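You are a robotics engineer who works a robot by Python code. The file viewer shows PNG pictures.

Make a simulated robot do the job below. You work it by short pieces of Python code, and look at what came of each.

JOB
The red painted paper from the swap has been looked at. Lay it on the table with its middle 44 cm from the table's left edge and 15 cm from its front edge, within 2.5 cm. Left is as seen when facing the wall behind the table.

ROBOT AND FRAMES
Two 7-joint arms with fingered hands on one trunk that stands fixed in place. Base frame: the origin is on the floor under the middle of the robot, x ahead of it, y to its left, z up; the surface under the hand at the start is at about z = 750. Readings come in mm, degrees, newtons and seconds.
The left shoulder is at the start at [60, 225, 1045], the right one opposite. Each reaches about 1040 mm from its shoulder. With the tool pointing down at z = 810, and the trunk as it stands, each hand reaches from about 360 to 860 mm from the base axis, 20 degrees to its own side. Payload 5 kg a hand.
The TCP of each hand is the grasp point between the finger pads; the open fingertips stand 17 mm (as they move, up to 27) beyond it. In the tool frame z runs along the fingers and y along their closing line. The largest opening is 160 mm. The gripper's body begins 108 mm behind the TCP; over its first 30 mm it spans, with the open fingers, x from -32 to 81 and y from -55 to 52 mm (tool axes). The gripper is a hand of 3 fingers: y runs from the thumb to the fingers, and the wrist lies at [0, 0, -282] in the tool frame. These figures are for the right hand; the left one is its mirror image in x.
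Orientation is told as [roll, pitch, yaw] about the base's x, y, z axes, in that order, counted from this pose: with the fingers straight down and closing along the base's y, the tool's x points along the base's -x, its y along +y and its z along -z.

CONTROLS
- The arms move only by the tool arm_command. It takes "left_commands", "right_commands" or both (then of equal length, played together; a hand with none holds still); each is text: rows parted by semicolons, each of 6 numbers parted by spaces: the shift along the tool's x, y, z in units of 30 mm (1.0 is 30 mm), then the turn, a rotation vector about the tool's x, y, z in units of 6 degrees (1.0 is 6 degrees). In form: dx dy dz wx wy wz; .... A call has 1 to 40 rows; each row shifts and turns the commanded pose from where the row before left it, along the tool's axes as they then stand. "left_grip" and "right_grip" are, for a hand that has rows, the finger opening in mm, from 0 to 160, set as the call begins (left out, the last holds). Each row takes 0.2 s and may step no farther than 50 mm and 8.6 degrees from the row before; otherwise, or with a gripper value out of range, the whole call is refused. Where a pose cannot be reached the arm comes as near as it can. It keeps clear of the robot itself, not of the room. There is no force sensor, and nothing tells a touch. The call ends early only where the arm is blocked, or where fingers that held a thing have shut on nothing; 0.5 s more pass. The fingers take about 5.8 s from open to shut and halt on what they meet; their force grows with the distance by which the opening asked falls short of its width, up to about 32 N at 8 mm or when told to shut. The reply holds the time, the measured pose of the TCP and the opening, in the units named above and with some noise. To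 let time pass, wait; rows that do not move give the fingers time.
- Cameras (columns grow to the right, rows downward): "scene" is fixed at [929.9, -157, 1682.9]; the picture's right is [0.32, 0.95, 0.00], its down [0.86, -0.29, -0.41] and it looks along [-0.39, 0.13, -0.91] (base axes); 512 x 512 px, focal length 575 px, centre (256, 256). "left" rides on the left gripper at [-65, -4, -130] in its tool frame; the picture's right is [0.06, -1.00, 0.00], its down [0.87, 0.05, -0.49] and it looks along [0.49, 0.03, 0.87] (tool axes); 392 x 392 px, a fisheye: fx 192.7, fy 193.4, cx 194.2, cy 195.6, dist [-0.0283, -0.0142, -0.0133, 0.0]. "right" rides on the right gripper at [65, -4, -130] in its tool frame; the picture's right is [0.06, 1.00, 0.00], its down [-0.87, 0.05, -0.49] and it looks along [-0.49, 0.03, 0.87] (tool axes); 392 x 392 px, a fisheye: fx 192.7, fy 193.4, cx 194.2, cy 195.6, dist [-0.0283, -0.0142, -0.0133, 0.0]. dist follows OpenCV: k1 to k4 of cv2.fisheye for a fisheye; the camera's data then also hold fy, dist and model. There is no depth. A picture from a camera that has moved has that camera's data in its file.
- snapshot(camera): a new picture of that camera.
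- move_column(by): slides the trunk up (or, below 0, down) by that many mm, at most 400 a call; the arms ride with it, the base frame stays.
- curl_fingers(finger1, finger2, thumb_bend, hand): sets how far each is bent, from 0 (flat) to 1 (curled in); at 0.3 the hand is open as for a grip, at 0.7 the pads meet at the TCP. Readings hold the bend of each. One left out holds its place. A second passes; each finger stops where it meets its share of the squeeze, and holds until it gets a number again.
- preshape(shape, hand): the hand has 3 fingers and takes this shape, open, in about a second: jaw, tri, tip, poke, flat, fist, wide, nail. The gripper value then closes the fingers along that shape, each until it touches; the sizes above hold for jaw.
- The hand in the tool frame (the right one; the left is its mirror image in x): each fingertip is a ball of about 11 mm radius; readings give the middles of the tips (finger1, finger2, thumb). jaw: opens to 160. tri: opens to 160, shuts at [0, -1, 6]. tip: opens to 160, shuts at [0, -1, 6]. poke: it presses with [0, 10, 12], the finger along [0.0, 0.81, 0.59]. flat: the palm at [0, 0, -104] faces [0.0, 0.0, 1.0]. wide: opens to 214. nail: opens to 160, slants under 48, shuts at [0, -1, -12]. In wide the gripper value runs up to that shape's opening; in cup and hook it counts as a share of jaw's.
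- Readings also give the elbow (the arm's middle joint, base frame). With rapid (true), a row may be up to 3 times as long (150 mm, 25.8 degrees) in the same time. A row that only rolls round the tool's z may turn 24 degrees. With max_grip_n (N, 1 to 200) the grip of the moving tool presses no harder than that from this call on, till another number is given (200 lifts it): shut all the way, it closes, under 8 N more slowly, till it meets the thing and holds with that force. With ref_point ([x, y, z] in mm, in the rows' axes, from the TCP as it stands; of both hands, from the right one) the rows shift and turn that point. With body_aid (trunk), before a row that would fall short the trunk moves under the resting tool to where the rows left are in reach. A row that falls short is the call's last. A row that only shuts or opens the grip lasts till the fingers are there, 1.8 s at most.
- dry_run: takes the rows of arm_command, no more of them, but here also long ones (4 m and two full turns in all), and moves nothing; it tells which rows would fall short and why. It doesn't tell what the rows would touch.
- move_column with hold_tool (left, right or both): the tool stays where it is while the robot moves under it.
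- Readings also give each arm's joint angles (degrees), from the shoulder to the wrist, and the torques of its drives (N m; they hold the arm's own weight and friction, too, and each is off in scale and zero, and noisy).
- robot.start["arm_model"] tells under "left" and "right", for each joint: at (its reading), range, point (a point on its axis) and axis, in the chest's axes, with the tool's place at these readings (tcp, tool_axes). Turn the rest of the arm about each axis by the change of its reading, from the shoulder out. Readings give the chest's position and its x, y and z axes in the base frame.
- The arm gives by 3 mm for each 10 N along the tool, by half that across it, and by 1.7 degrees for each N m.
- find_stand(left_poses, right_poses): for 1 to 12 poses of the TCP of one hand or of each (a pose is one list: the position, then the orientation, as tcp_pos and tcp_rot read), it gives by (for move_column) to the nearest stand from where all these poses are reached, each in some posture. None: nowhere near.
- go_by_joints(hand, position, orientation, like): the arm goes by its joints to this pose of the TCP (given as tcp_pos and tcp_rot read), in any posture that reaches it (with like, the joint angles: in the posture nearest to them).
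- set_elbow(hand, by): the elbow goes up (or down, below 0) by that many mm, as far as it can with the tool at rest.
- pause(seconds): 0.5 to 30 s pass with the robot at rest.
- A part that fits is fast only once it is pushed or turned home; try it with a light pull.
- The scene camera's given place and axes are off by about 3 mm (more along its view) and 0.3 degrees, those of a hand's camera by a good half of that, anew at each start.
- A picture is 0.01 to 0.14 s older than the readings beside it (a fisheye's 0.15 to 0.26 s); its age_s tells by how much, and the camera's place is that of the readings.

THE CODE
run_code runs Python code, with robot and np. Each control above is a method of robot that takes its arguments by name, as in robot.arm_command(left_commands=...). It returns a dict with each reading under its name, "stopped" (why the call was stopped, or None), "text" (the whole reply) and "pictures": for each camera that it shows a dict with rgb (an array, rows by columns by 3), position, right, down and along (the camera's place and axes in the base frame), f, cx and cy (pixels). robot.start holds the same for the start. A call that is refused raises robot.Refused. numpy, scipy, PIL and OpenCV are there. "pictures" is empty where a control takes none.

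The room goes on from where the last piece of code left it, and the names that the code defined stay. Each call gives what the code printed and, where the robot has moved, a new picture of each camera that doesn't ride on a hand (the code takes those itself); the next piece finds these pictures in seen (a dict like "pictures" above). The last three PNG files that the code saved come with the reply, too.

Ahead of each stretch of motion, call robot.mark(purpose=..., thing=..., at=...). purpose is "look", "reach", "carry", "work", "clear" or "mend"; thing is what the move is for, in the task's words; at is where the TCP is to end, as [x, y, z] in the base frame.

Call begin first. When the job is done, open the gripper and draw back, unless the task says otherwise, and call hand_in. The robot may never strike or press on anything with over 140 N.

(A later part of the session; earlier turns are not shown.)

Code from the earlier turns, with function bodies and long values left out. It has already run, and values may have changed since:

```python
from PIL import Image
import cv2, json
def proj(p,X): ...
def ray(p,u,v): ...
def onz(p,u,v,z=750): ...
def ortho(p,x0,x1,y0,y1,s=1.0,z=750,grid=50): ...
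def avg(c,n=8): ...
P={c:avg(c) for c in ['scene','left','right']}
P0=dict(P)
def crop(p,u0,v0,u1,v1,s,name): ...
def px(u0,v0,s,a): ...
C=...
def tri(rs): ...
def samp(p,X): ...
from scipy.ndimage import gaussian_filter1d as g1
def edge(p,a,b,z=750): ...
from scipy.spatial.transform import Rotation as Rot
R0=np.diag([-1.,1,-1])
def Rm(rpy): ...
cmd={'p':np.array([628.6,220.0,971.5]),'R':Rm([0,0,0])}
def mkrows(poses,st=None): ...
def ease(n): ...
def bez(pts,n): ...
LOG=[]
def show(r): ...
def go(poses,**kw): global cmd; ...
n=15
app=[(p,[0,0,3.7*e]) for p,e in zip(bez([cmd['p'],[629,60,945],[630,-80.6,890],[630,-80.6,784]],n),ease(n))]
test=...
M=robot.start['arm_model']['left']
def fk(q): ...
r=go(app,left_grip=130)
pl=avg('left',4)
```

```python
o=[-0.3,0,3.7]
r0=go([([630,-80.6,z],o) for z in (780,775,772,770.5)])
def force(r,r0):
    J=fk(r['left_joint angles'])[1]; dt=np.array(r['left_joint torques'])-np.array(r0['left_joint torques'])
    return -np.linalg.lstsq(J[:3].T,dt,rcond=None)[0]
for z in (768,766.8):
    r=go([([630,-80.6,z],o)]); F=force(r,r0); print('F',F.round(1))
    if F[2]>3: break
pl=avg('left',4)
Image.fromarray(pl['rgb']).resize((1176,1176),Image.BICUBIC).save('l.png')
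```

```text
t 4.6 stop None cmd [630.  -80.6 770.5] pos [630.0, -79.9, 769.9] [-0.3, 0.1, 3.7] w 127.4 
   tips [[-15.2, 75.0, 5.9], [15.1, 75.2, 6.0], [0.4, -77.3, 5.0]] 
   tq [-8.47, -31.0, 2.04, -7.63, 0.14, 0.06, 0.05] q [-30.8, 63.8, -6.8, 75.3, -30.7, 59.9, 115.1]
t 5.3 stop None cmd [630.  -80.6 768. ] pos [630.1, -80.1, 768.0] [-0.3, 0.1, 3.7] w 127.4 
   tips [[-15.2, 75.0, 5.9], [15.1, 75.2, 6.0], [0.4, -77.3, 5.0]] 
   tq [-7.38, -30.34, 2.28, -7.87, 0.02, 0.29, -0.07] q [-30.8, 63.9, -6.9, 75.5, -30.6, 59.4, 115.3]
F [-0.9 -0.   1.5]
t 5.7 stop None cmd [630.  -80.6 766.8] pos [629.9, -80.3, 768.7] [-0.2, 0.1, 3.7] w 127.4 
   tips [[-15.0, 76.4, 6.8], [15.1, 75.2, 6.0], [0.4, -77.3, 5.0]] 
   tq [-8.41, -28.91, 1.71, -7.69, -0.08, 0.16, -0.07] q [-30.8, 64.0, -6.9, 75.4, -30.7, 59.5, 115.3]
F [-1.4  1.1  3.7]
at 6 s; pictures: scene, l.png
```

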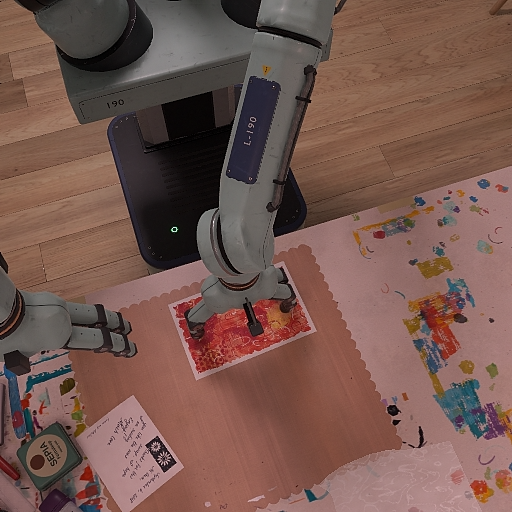

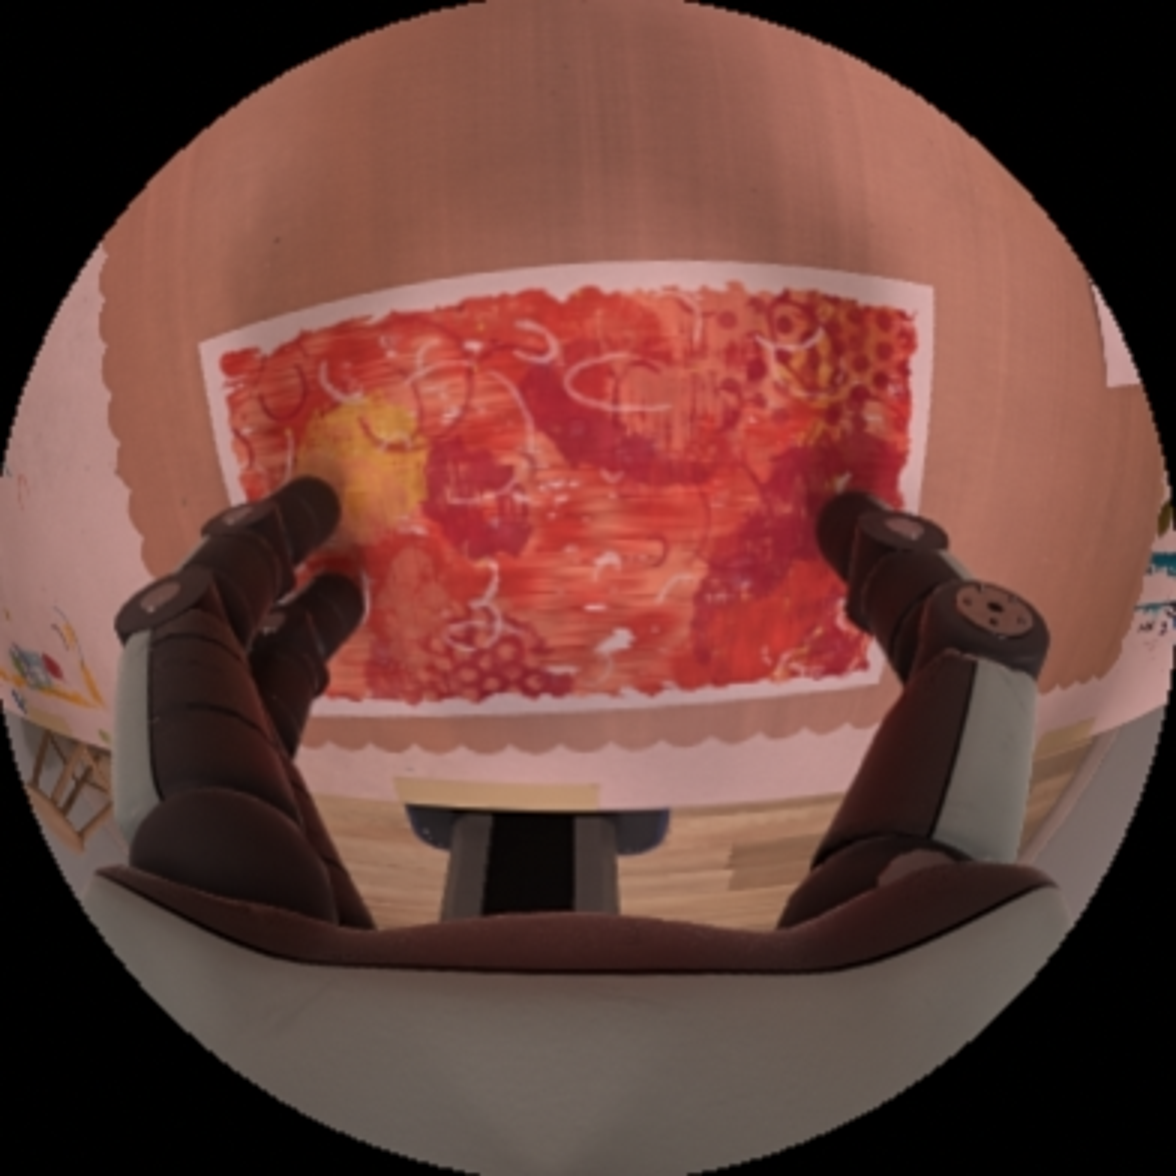

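```python
robot.mark(purpose='carry',thing='red painted paper',at=[654,209,767])
def sl(e,z=766.0): return ([630+24*e,-80.6+289.6*e,z],[-0.3,0,3.7*(1-e)])
r=go([sl(e) for e in (0.003,0.02,0.05,0.08,0.10)]); print(force(r,r0).round(1))
pl=avg('left',4)
Image.fromarray(pl['rgb']).resize((1176,1176),Image.BICUBIC).save('l.png')
Image.fromarray(ortho(pl,480,780,-280,120,3,z=751,grid=20)).save('ol.png')
```

```text
t 7.2 stop None cmd [632.4 -51.6 766. ] pos [630.6, -51.4, 768.5] [0.2, 0.0, 3.2] w 128.4 
   tips [[-15.1, 75.7, 6.9], [15.1, 75.2, 6.0], [0.4, -77.3, 5.0]] 
   tq [-7.48, -27.45, 2.35, -5.79, 0.22, 0.2, 0.02] q [-29.2, 62.1, -7.6, 78.3, -30.8, 58.0, 113.7]
[0.7 0.5 5.6]
at 7 s; pictures: scene, l.png, ol.png
```

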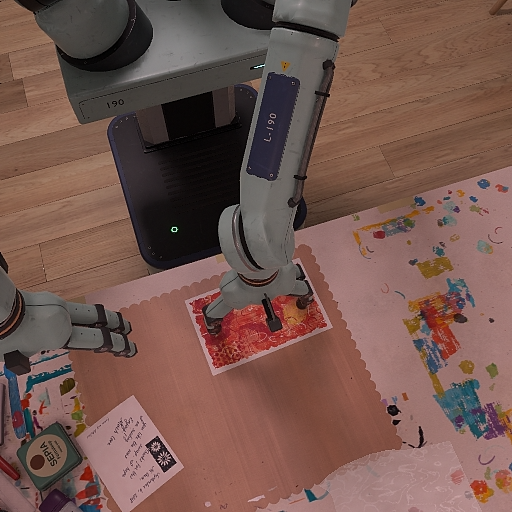

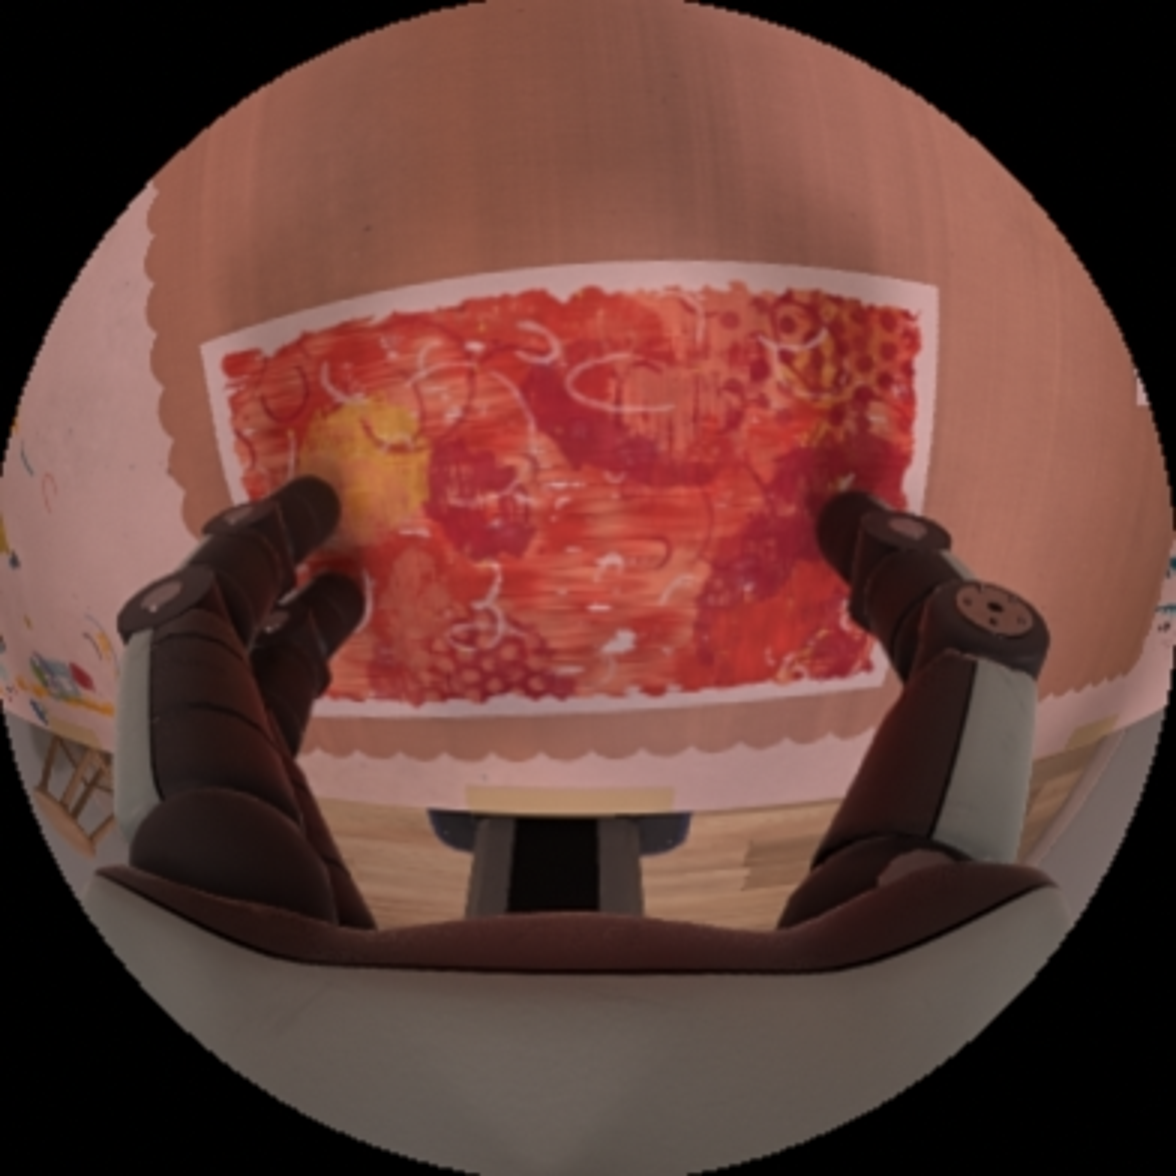

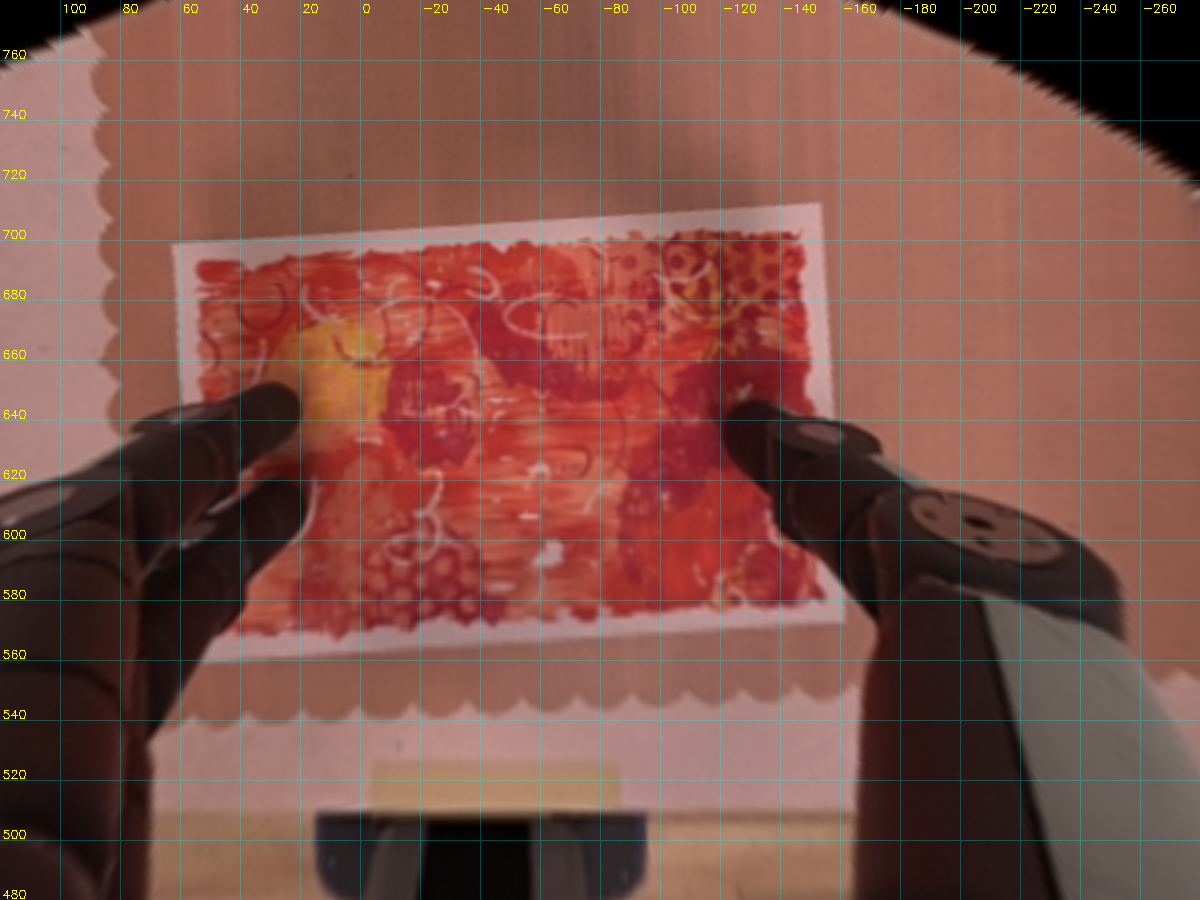

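```python
r=go([sl(0.1+0.9*e) for e in ease(18)]); print(force(r,r0).round(1))
pl=avg('left',6); ps=avg('scene',4)
Image.fromarray(pl['rgb']).resize((1176,1176),Image.BICUBIC).save('l.png')
Image.fromarray(ortho(pl,470,800,40,720,2,z=751,grid=20)).save('ol.png')
Image.fromarray(ortho(ps,470,800,0,420,3,z=751,grid=20)).save('os.png')
```

```text
t 11.1 stop None cmd [654. 209. 766.] pos [654.3, 209.4, 767.5] [0.0, 0.1, 0.0] w 129.3 
   tips [[-15.1, 76.5, 5.5], [15.4, 75.2, 5.5], [0.4, -77.3, 5.0]] 
   tq [-7.49, -25.89, 1.86, -6.73, 0.0, 0.21, -0.06] q [-6.8, 49.4, -8.1, 88.8, -33.8, 52.0, 92.6]
[-2.3  1.2  9.5]
at 11 s; pictures: scene, l.png, ol.png, os.png
```

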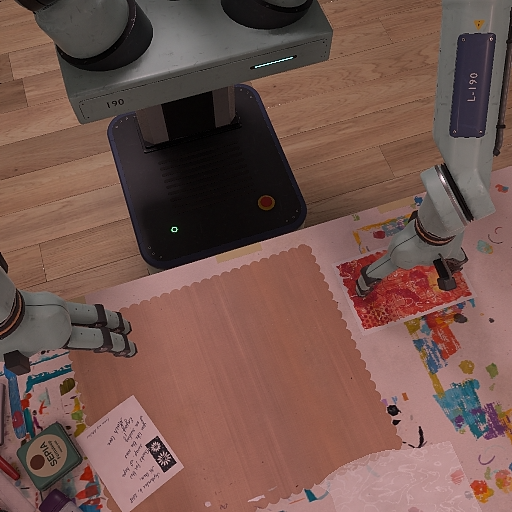

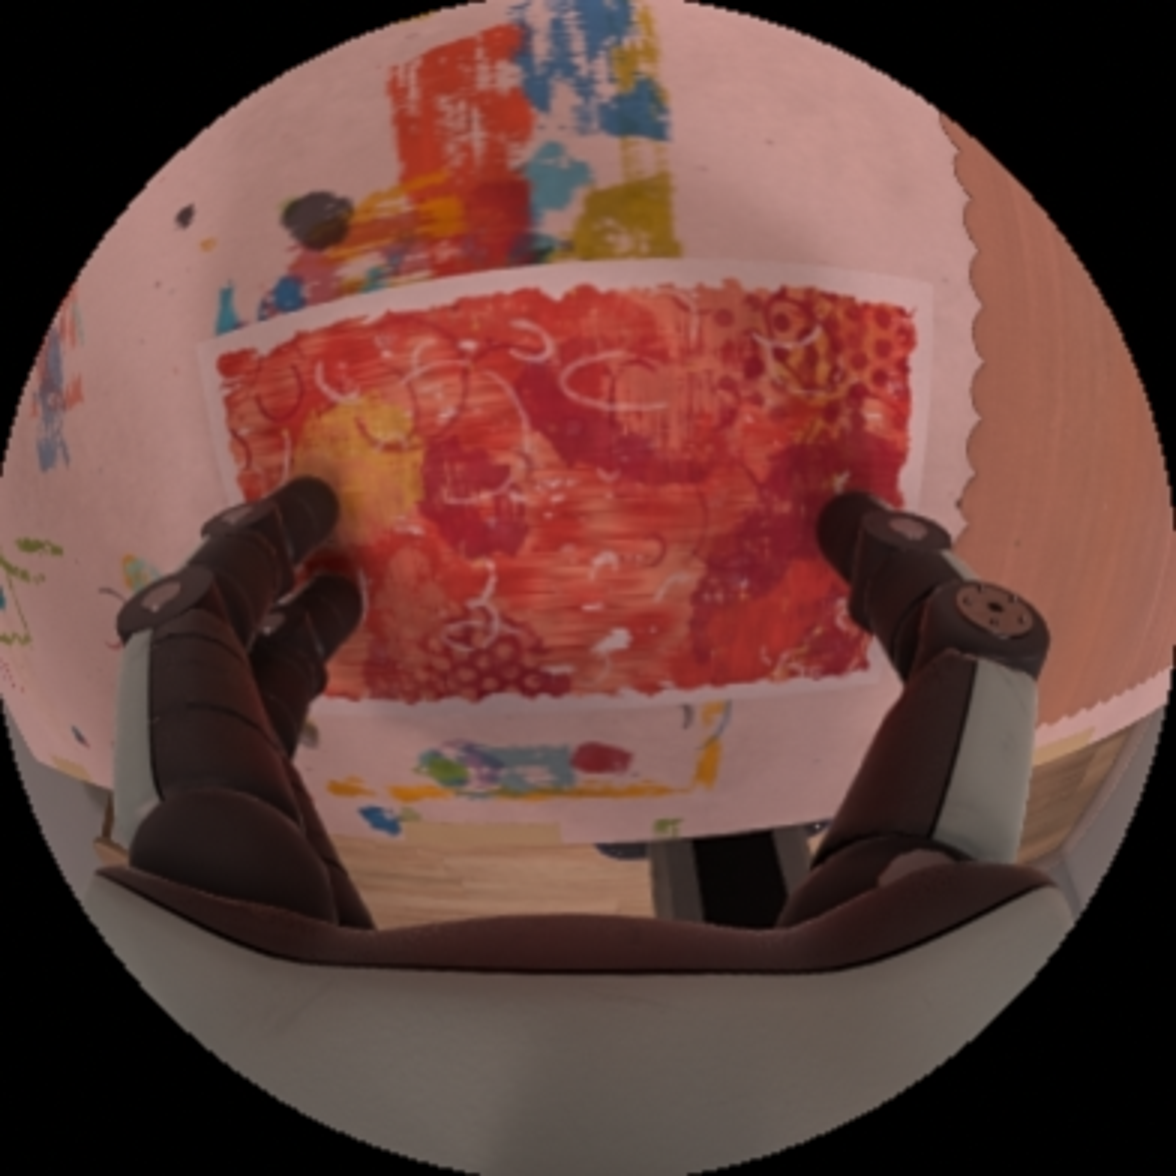

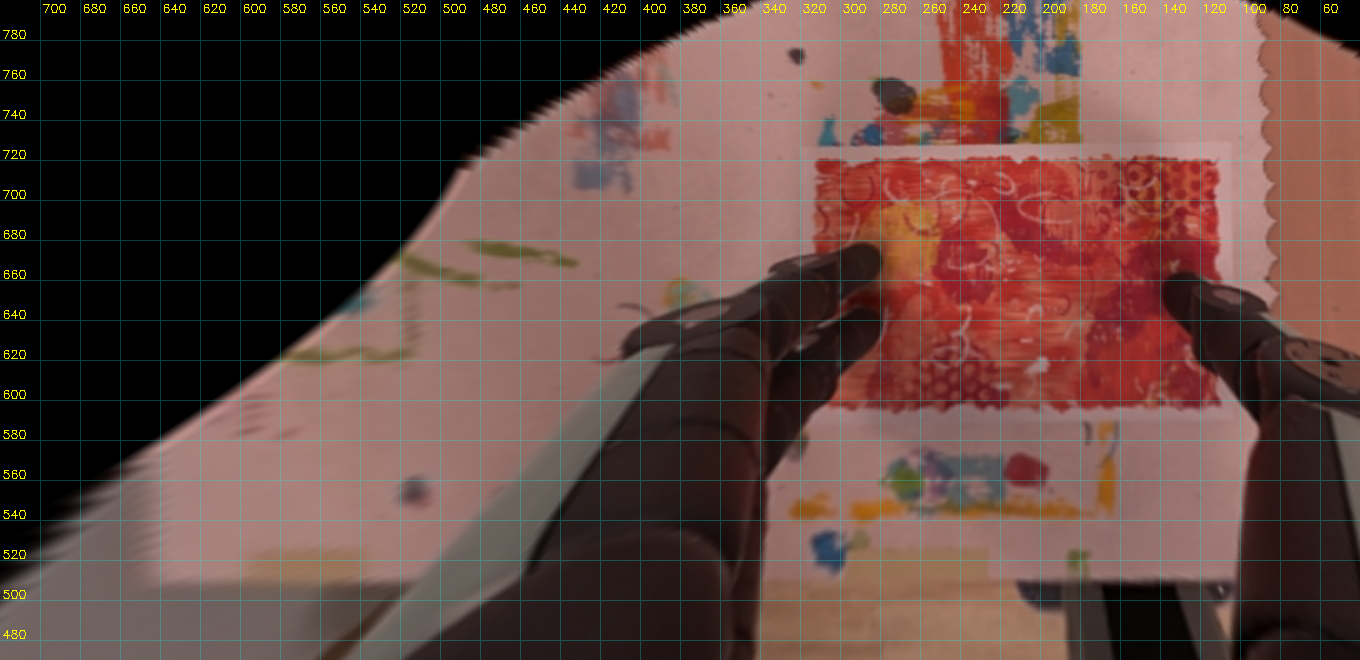

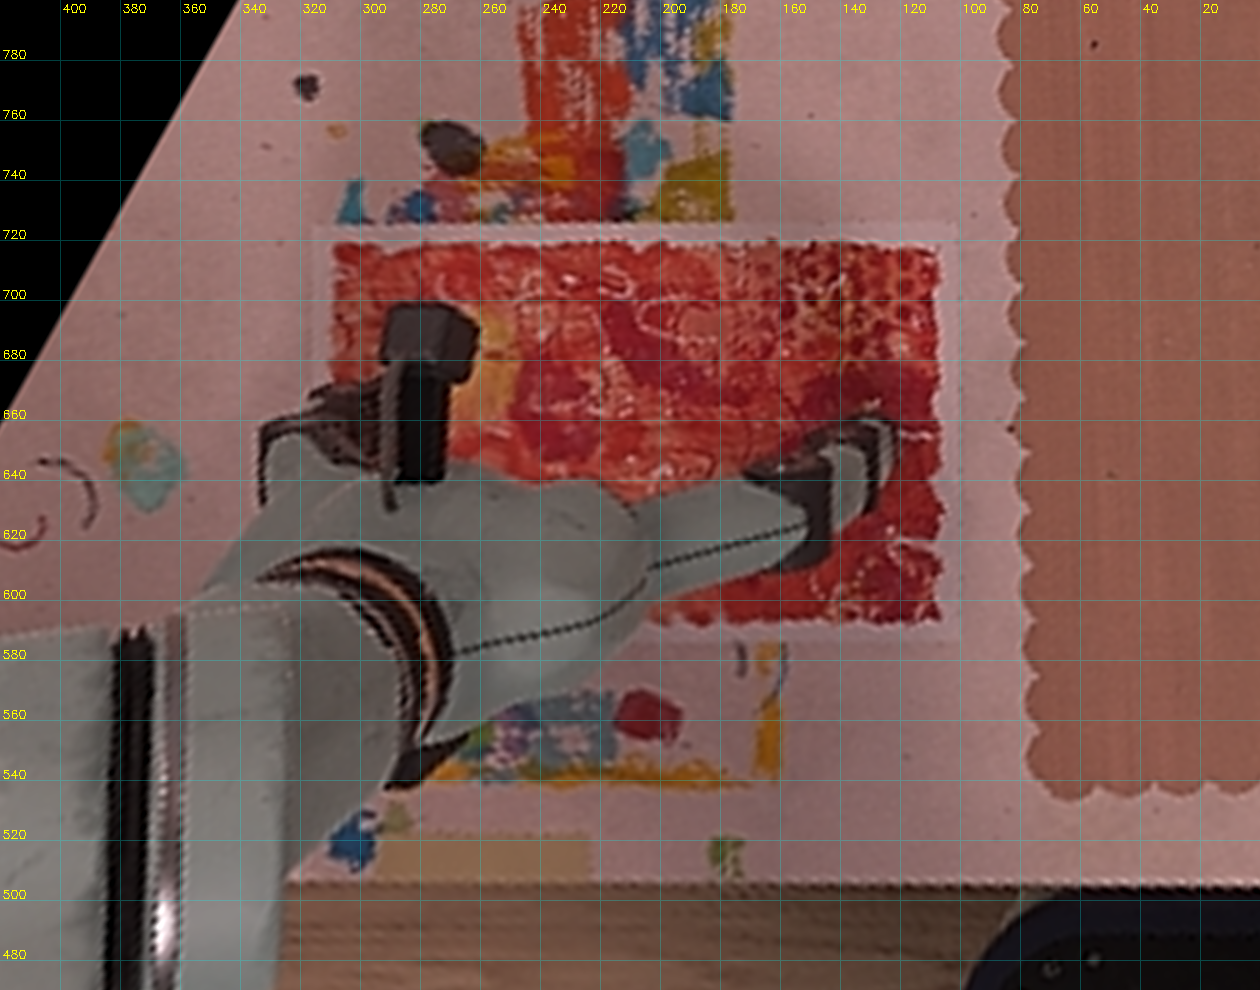

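```python
robot.mark(purpose='clear',thing='red painted paper',at=[630,220,960])
o=[-0.3,0,0]
r=go([([654,209,z],o) for z in (769,776,788)])
r=go([(p,[0,0,0]) for p in bez([[654,209,788],[654,209,850],[645,213,910],[630,220,960]],8)],left_grip=160)
pl=avg('left',6); ps=avg('scene',4)
Image.fromarray(ortho(pl,470,900,40,720,2,z=750.5,grid=20)).save('ol.png')
Image.fromarray(ortho(ps,470,800,0,420,3,z=750.5,grid=20)).save('os.png')
d=np.abs(ps['rgb'].astype(int)-P0['scene']['rgb']).clip(0,85)*3
Image.fromarray(d.astype(np.uint8)).resize((1024,1024)).save('d.png')
print('left edge',[edge(pl,(x,635),(x,675),750.5).round(1) for x in (530,560,590,620,650)])
print('front',[edge(pl,(490,y),(520,y),750.5).round(1) for y in (350,200,130)])
```

```text
t 12.0 stop None cmd [654. 209. 788.] pos [653.1, 210.2, 789.4] [-0.3, 0.2, -0.1] w 129.2 
   tips [[-14.3, 74.8, 6.3], [15.4, 75.2, 5.5], [0.4, -77.3, 5.0]] 
   tq [-8.17, -26.67, 3.05, -7.73, -0.05, 0.21, -0.04] q [-7.4, 47.3, -8.0, 88.8, -33.7, 54.5, 91.1]
t 14.0 stop None cmd [630. 220. 960.] pos [628.7, 220.3, 959.1] [0.2, -0.1, 0.0] w 159.1 
   tips [[-14.7, 91.5, 6.1], [15.2, 90.5, 6.1], [-0.1, -92.1, 5.6]] 
   tq [-7.21, -22.0, 2.76, -8.79, 0.0, 0.2, -0.05] q [-12.8, 32.2, -8.2, 87.0, -38.8, 75.7, 82.6]
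left edge [array([530. , 653.3]), array([560. , 653.3]), array([590. , 652.7]), array([620. , 653.9]), array([650. , 652.7])]
front [array([507.3, 350. ]), array([506.6, 200. ]), array([506.9, 130. ])]
at 14 s; pictures: scene, ol.png, os.png, d.png
```

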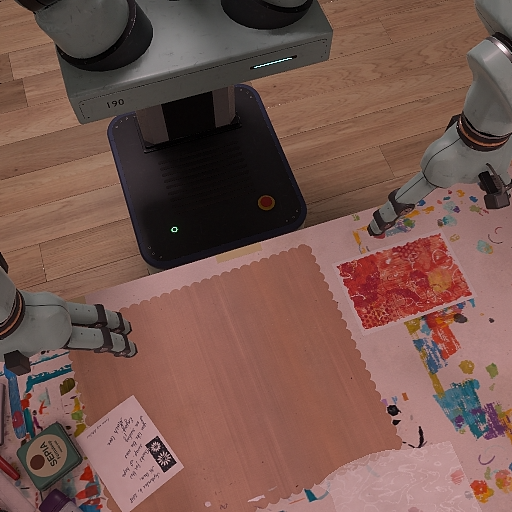

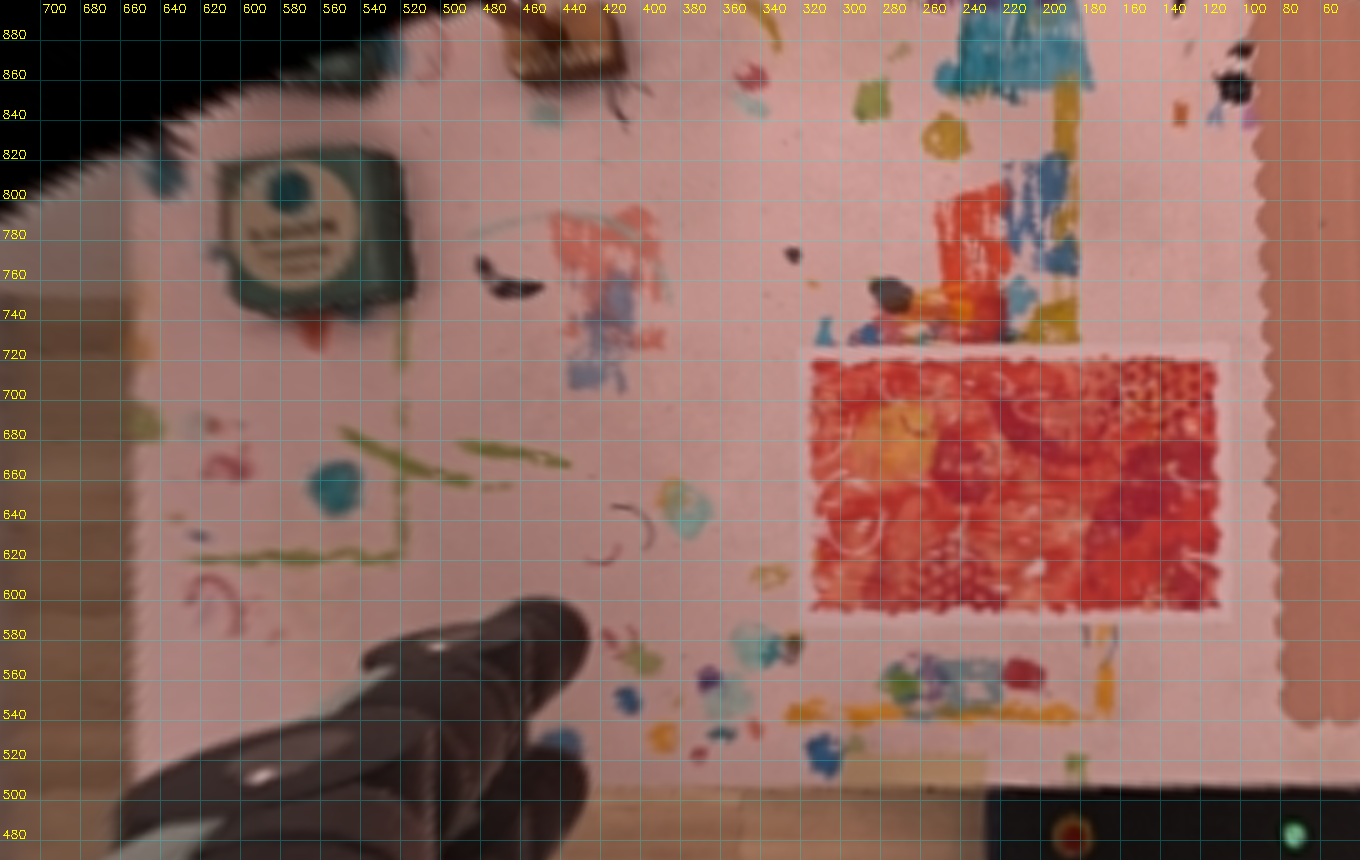

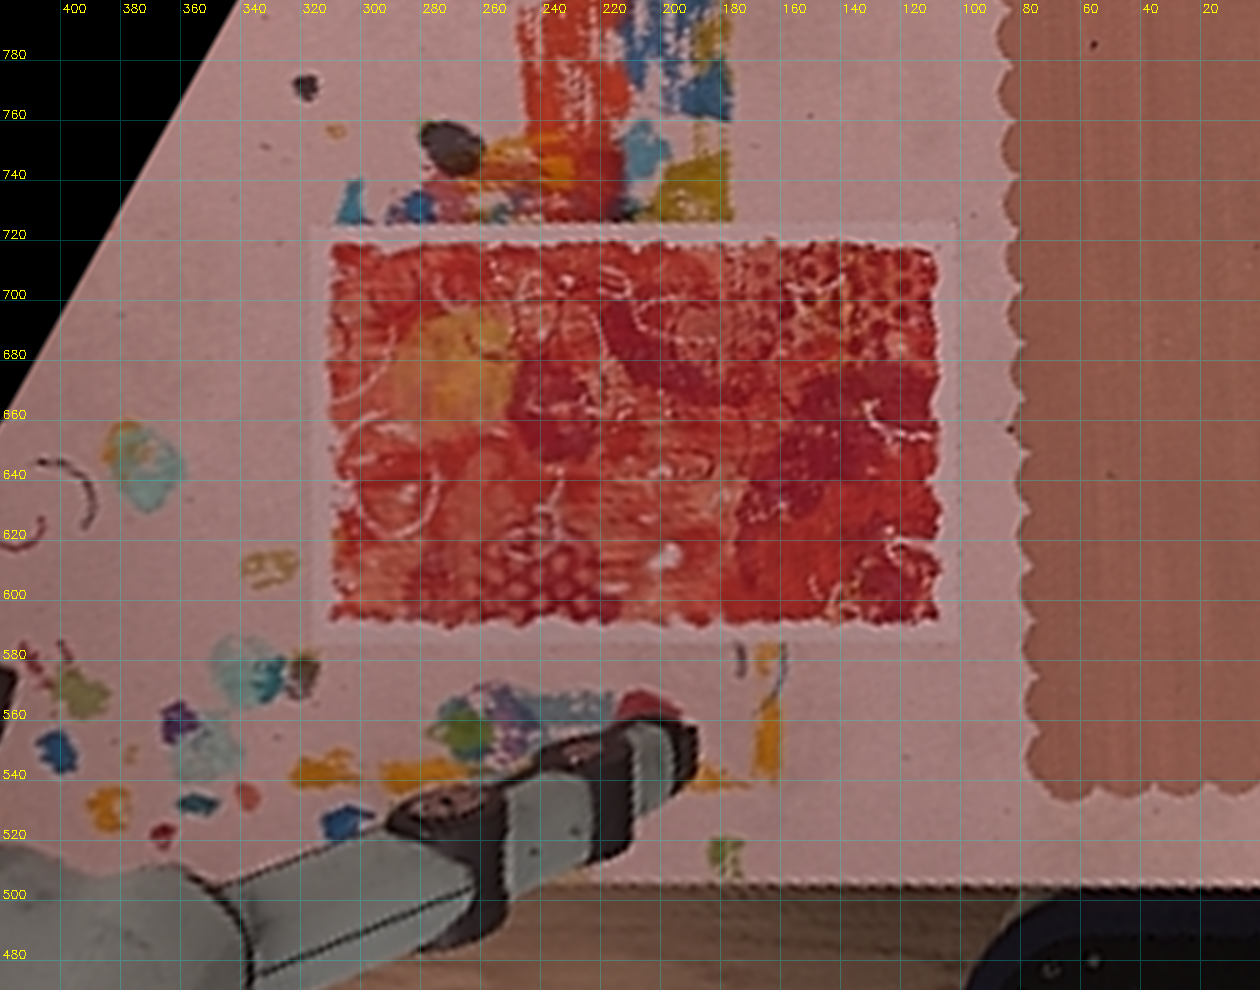

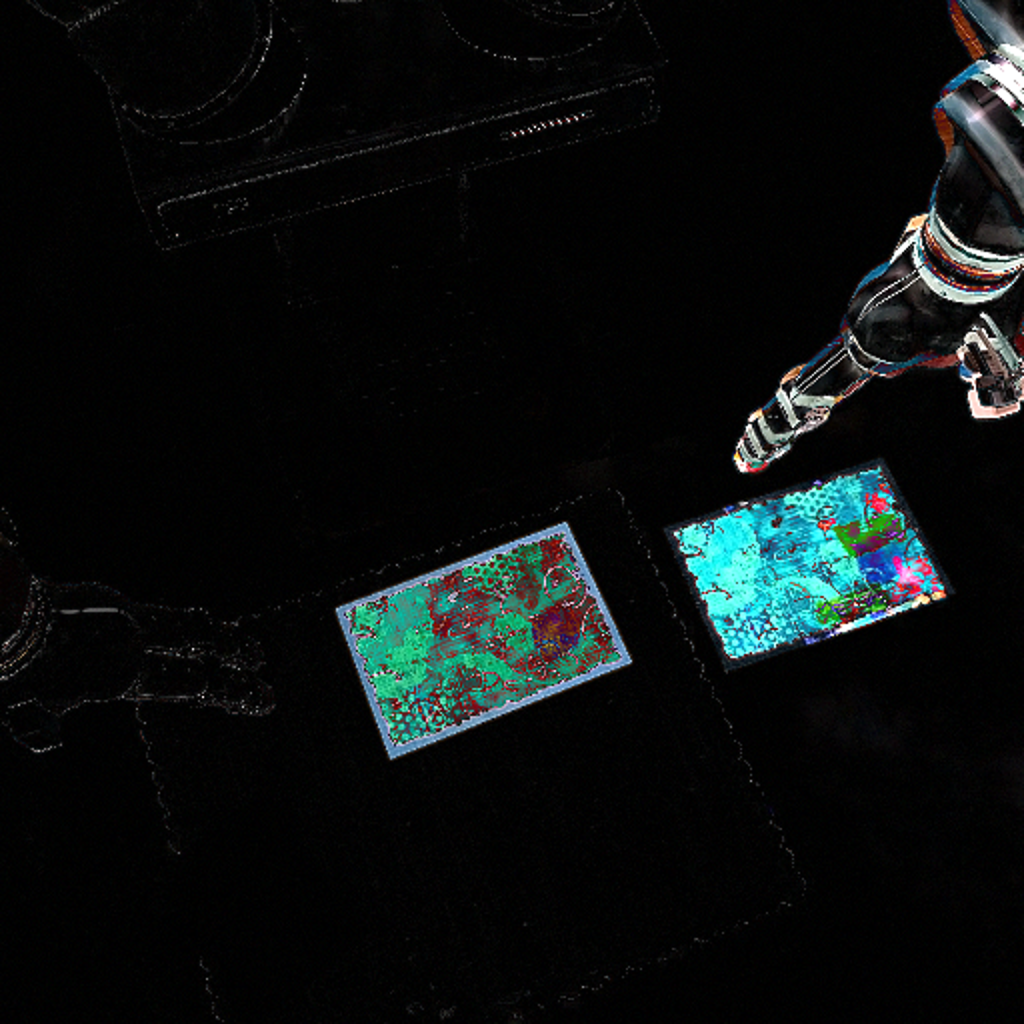

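Request:
hand_in()

```text
Handed in.
```

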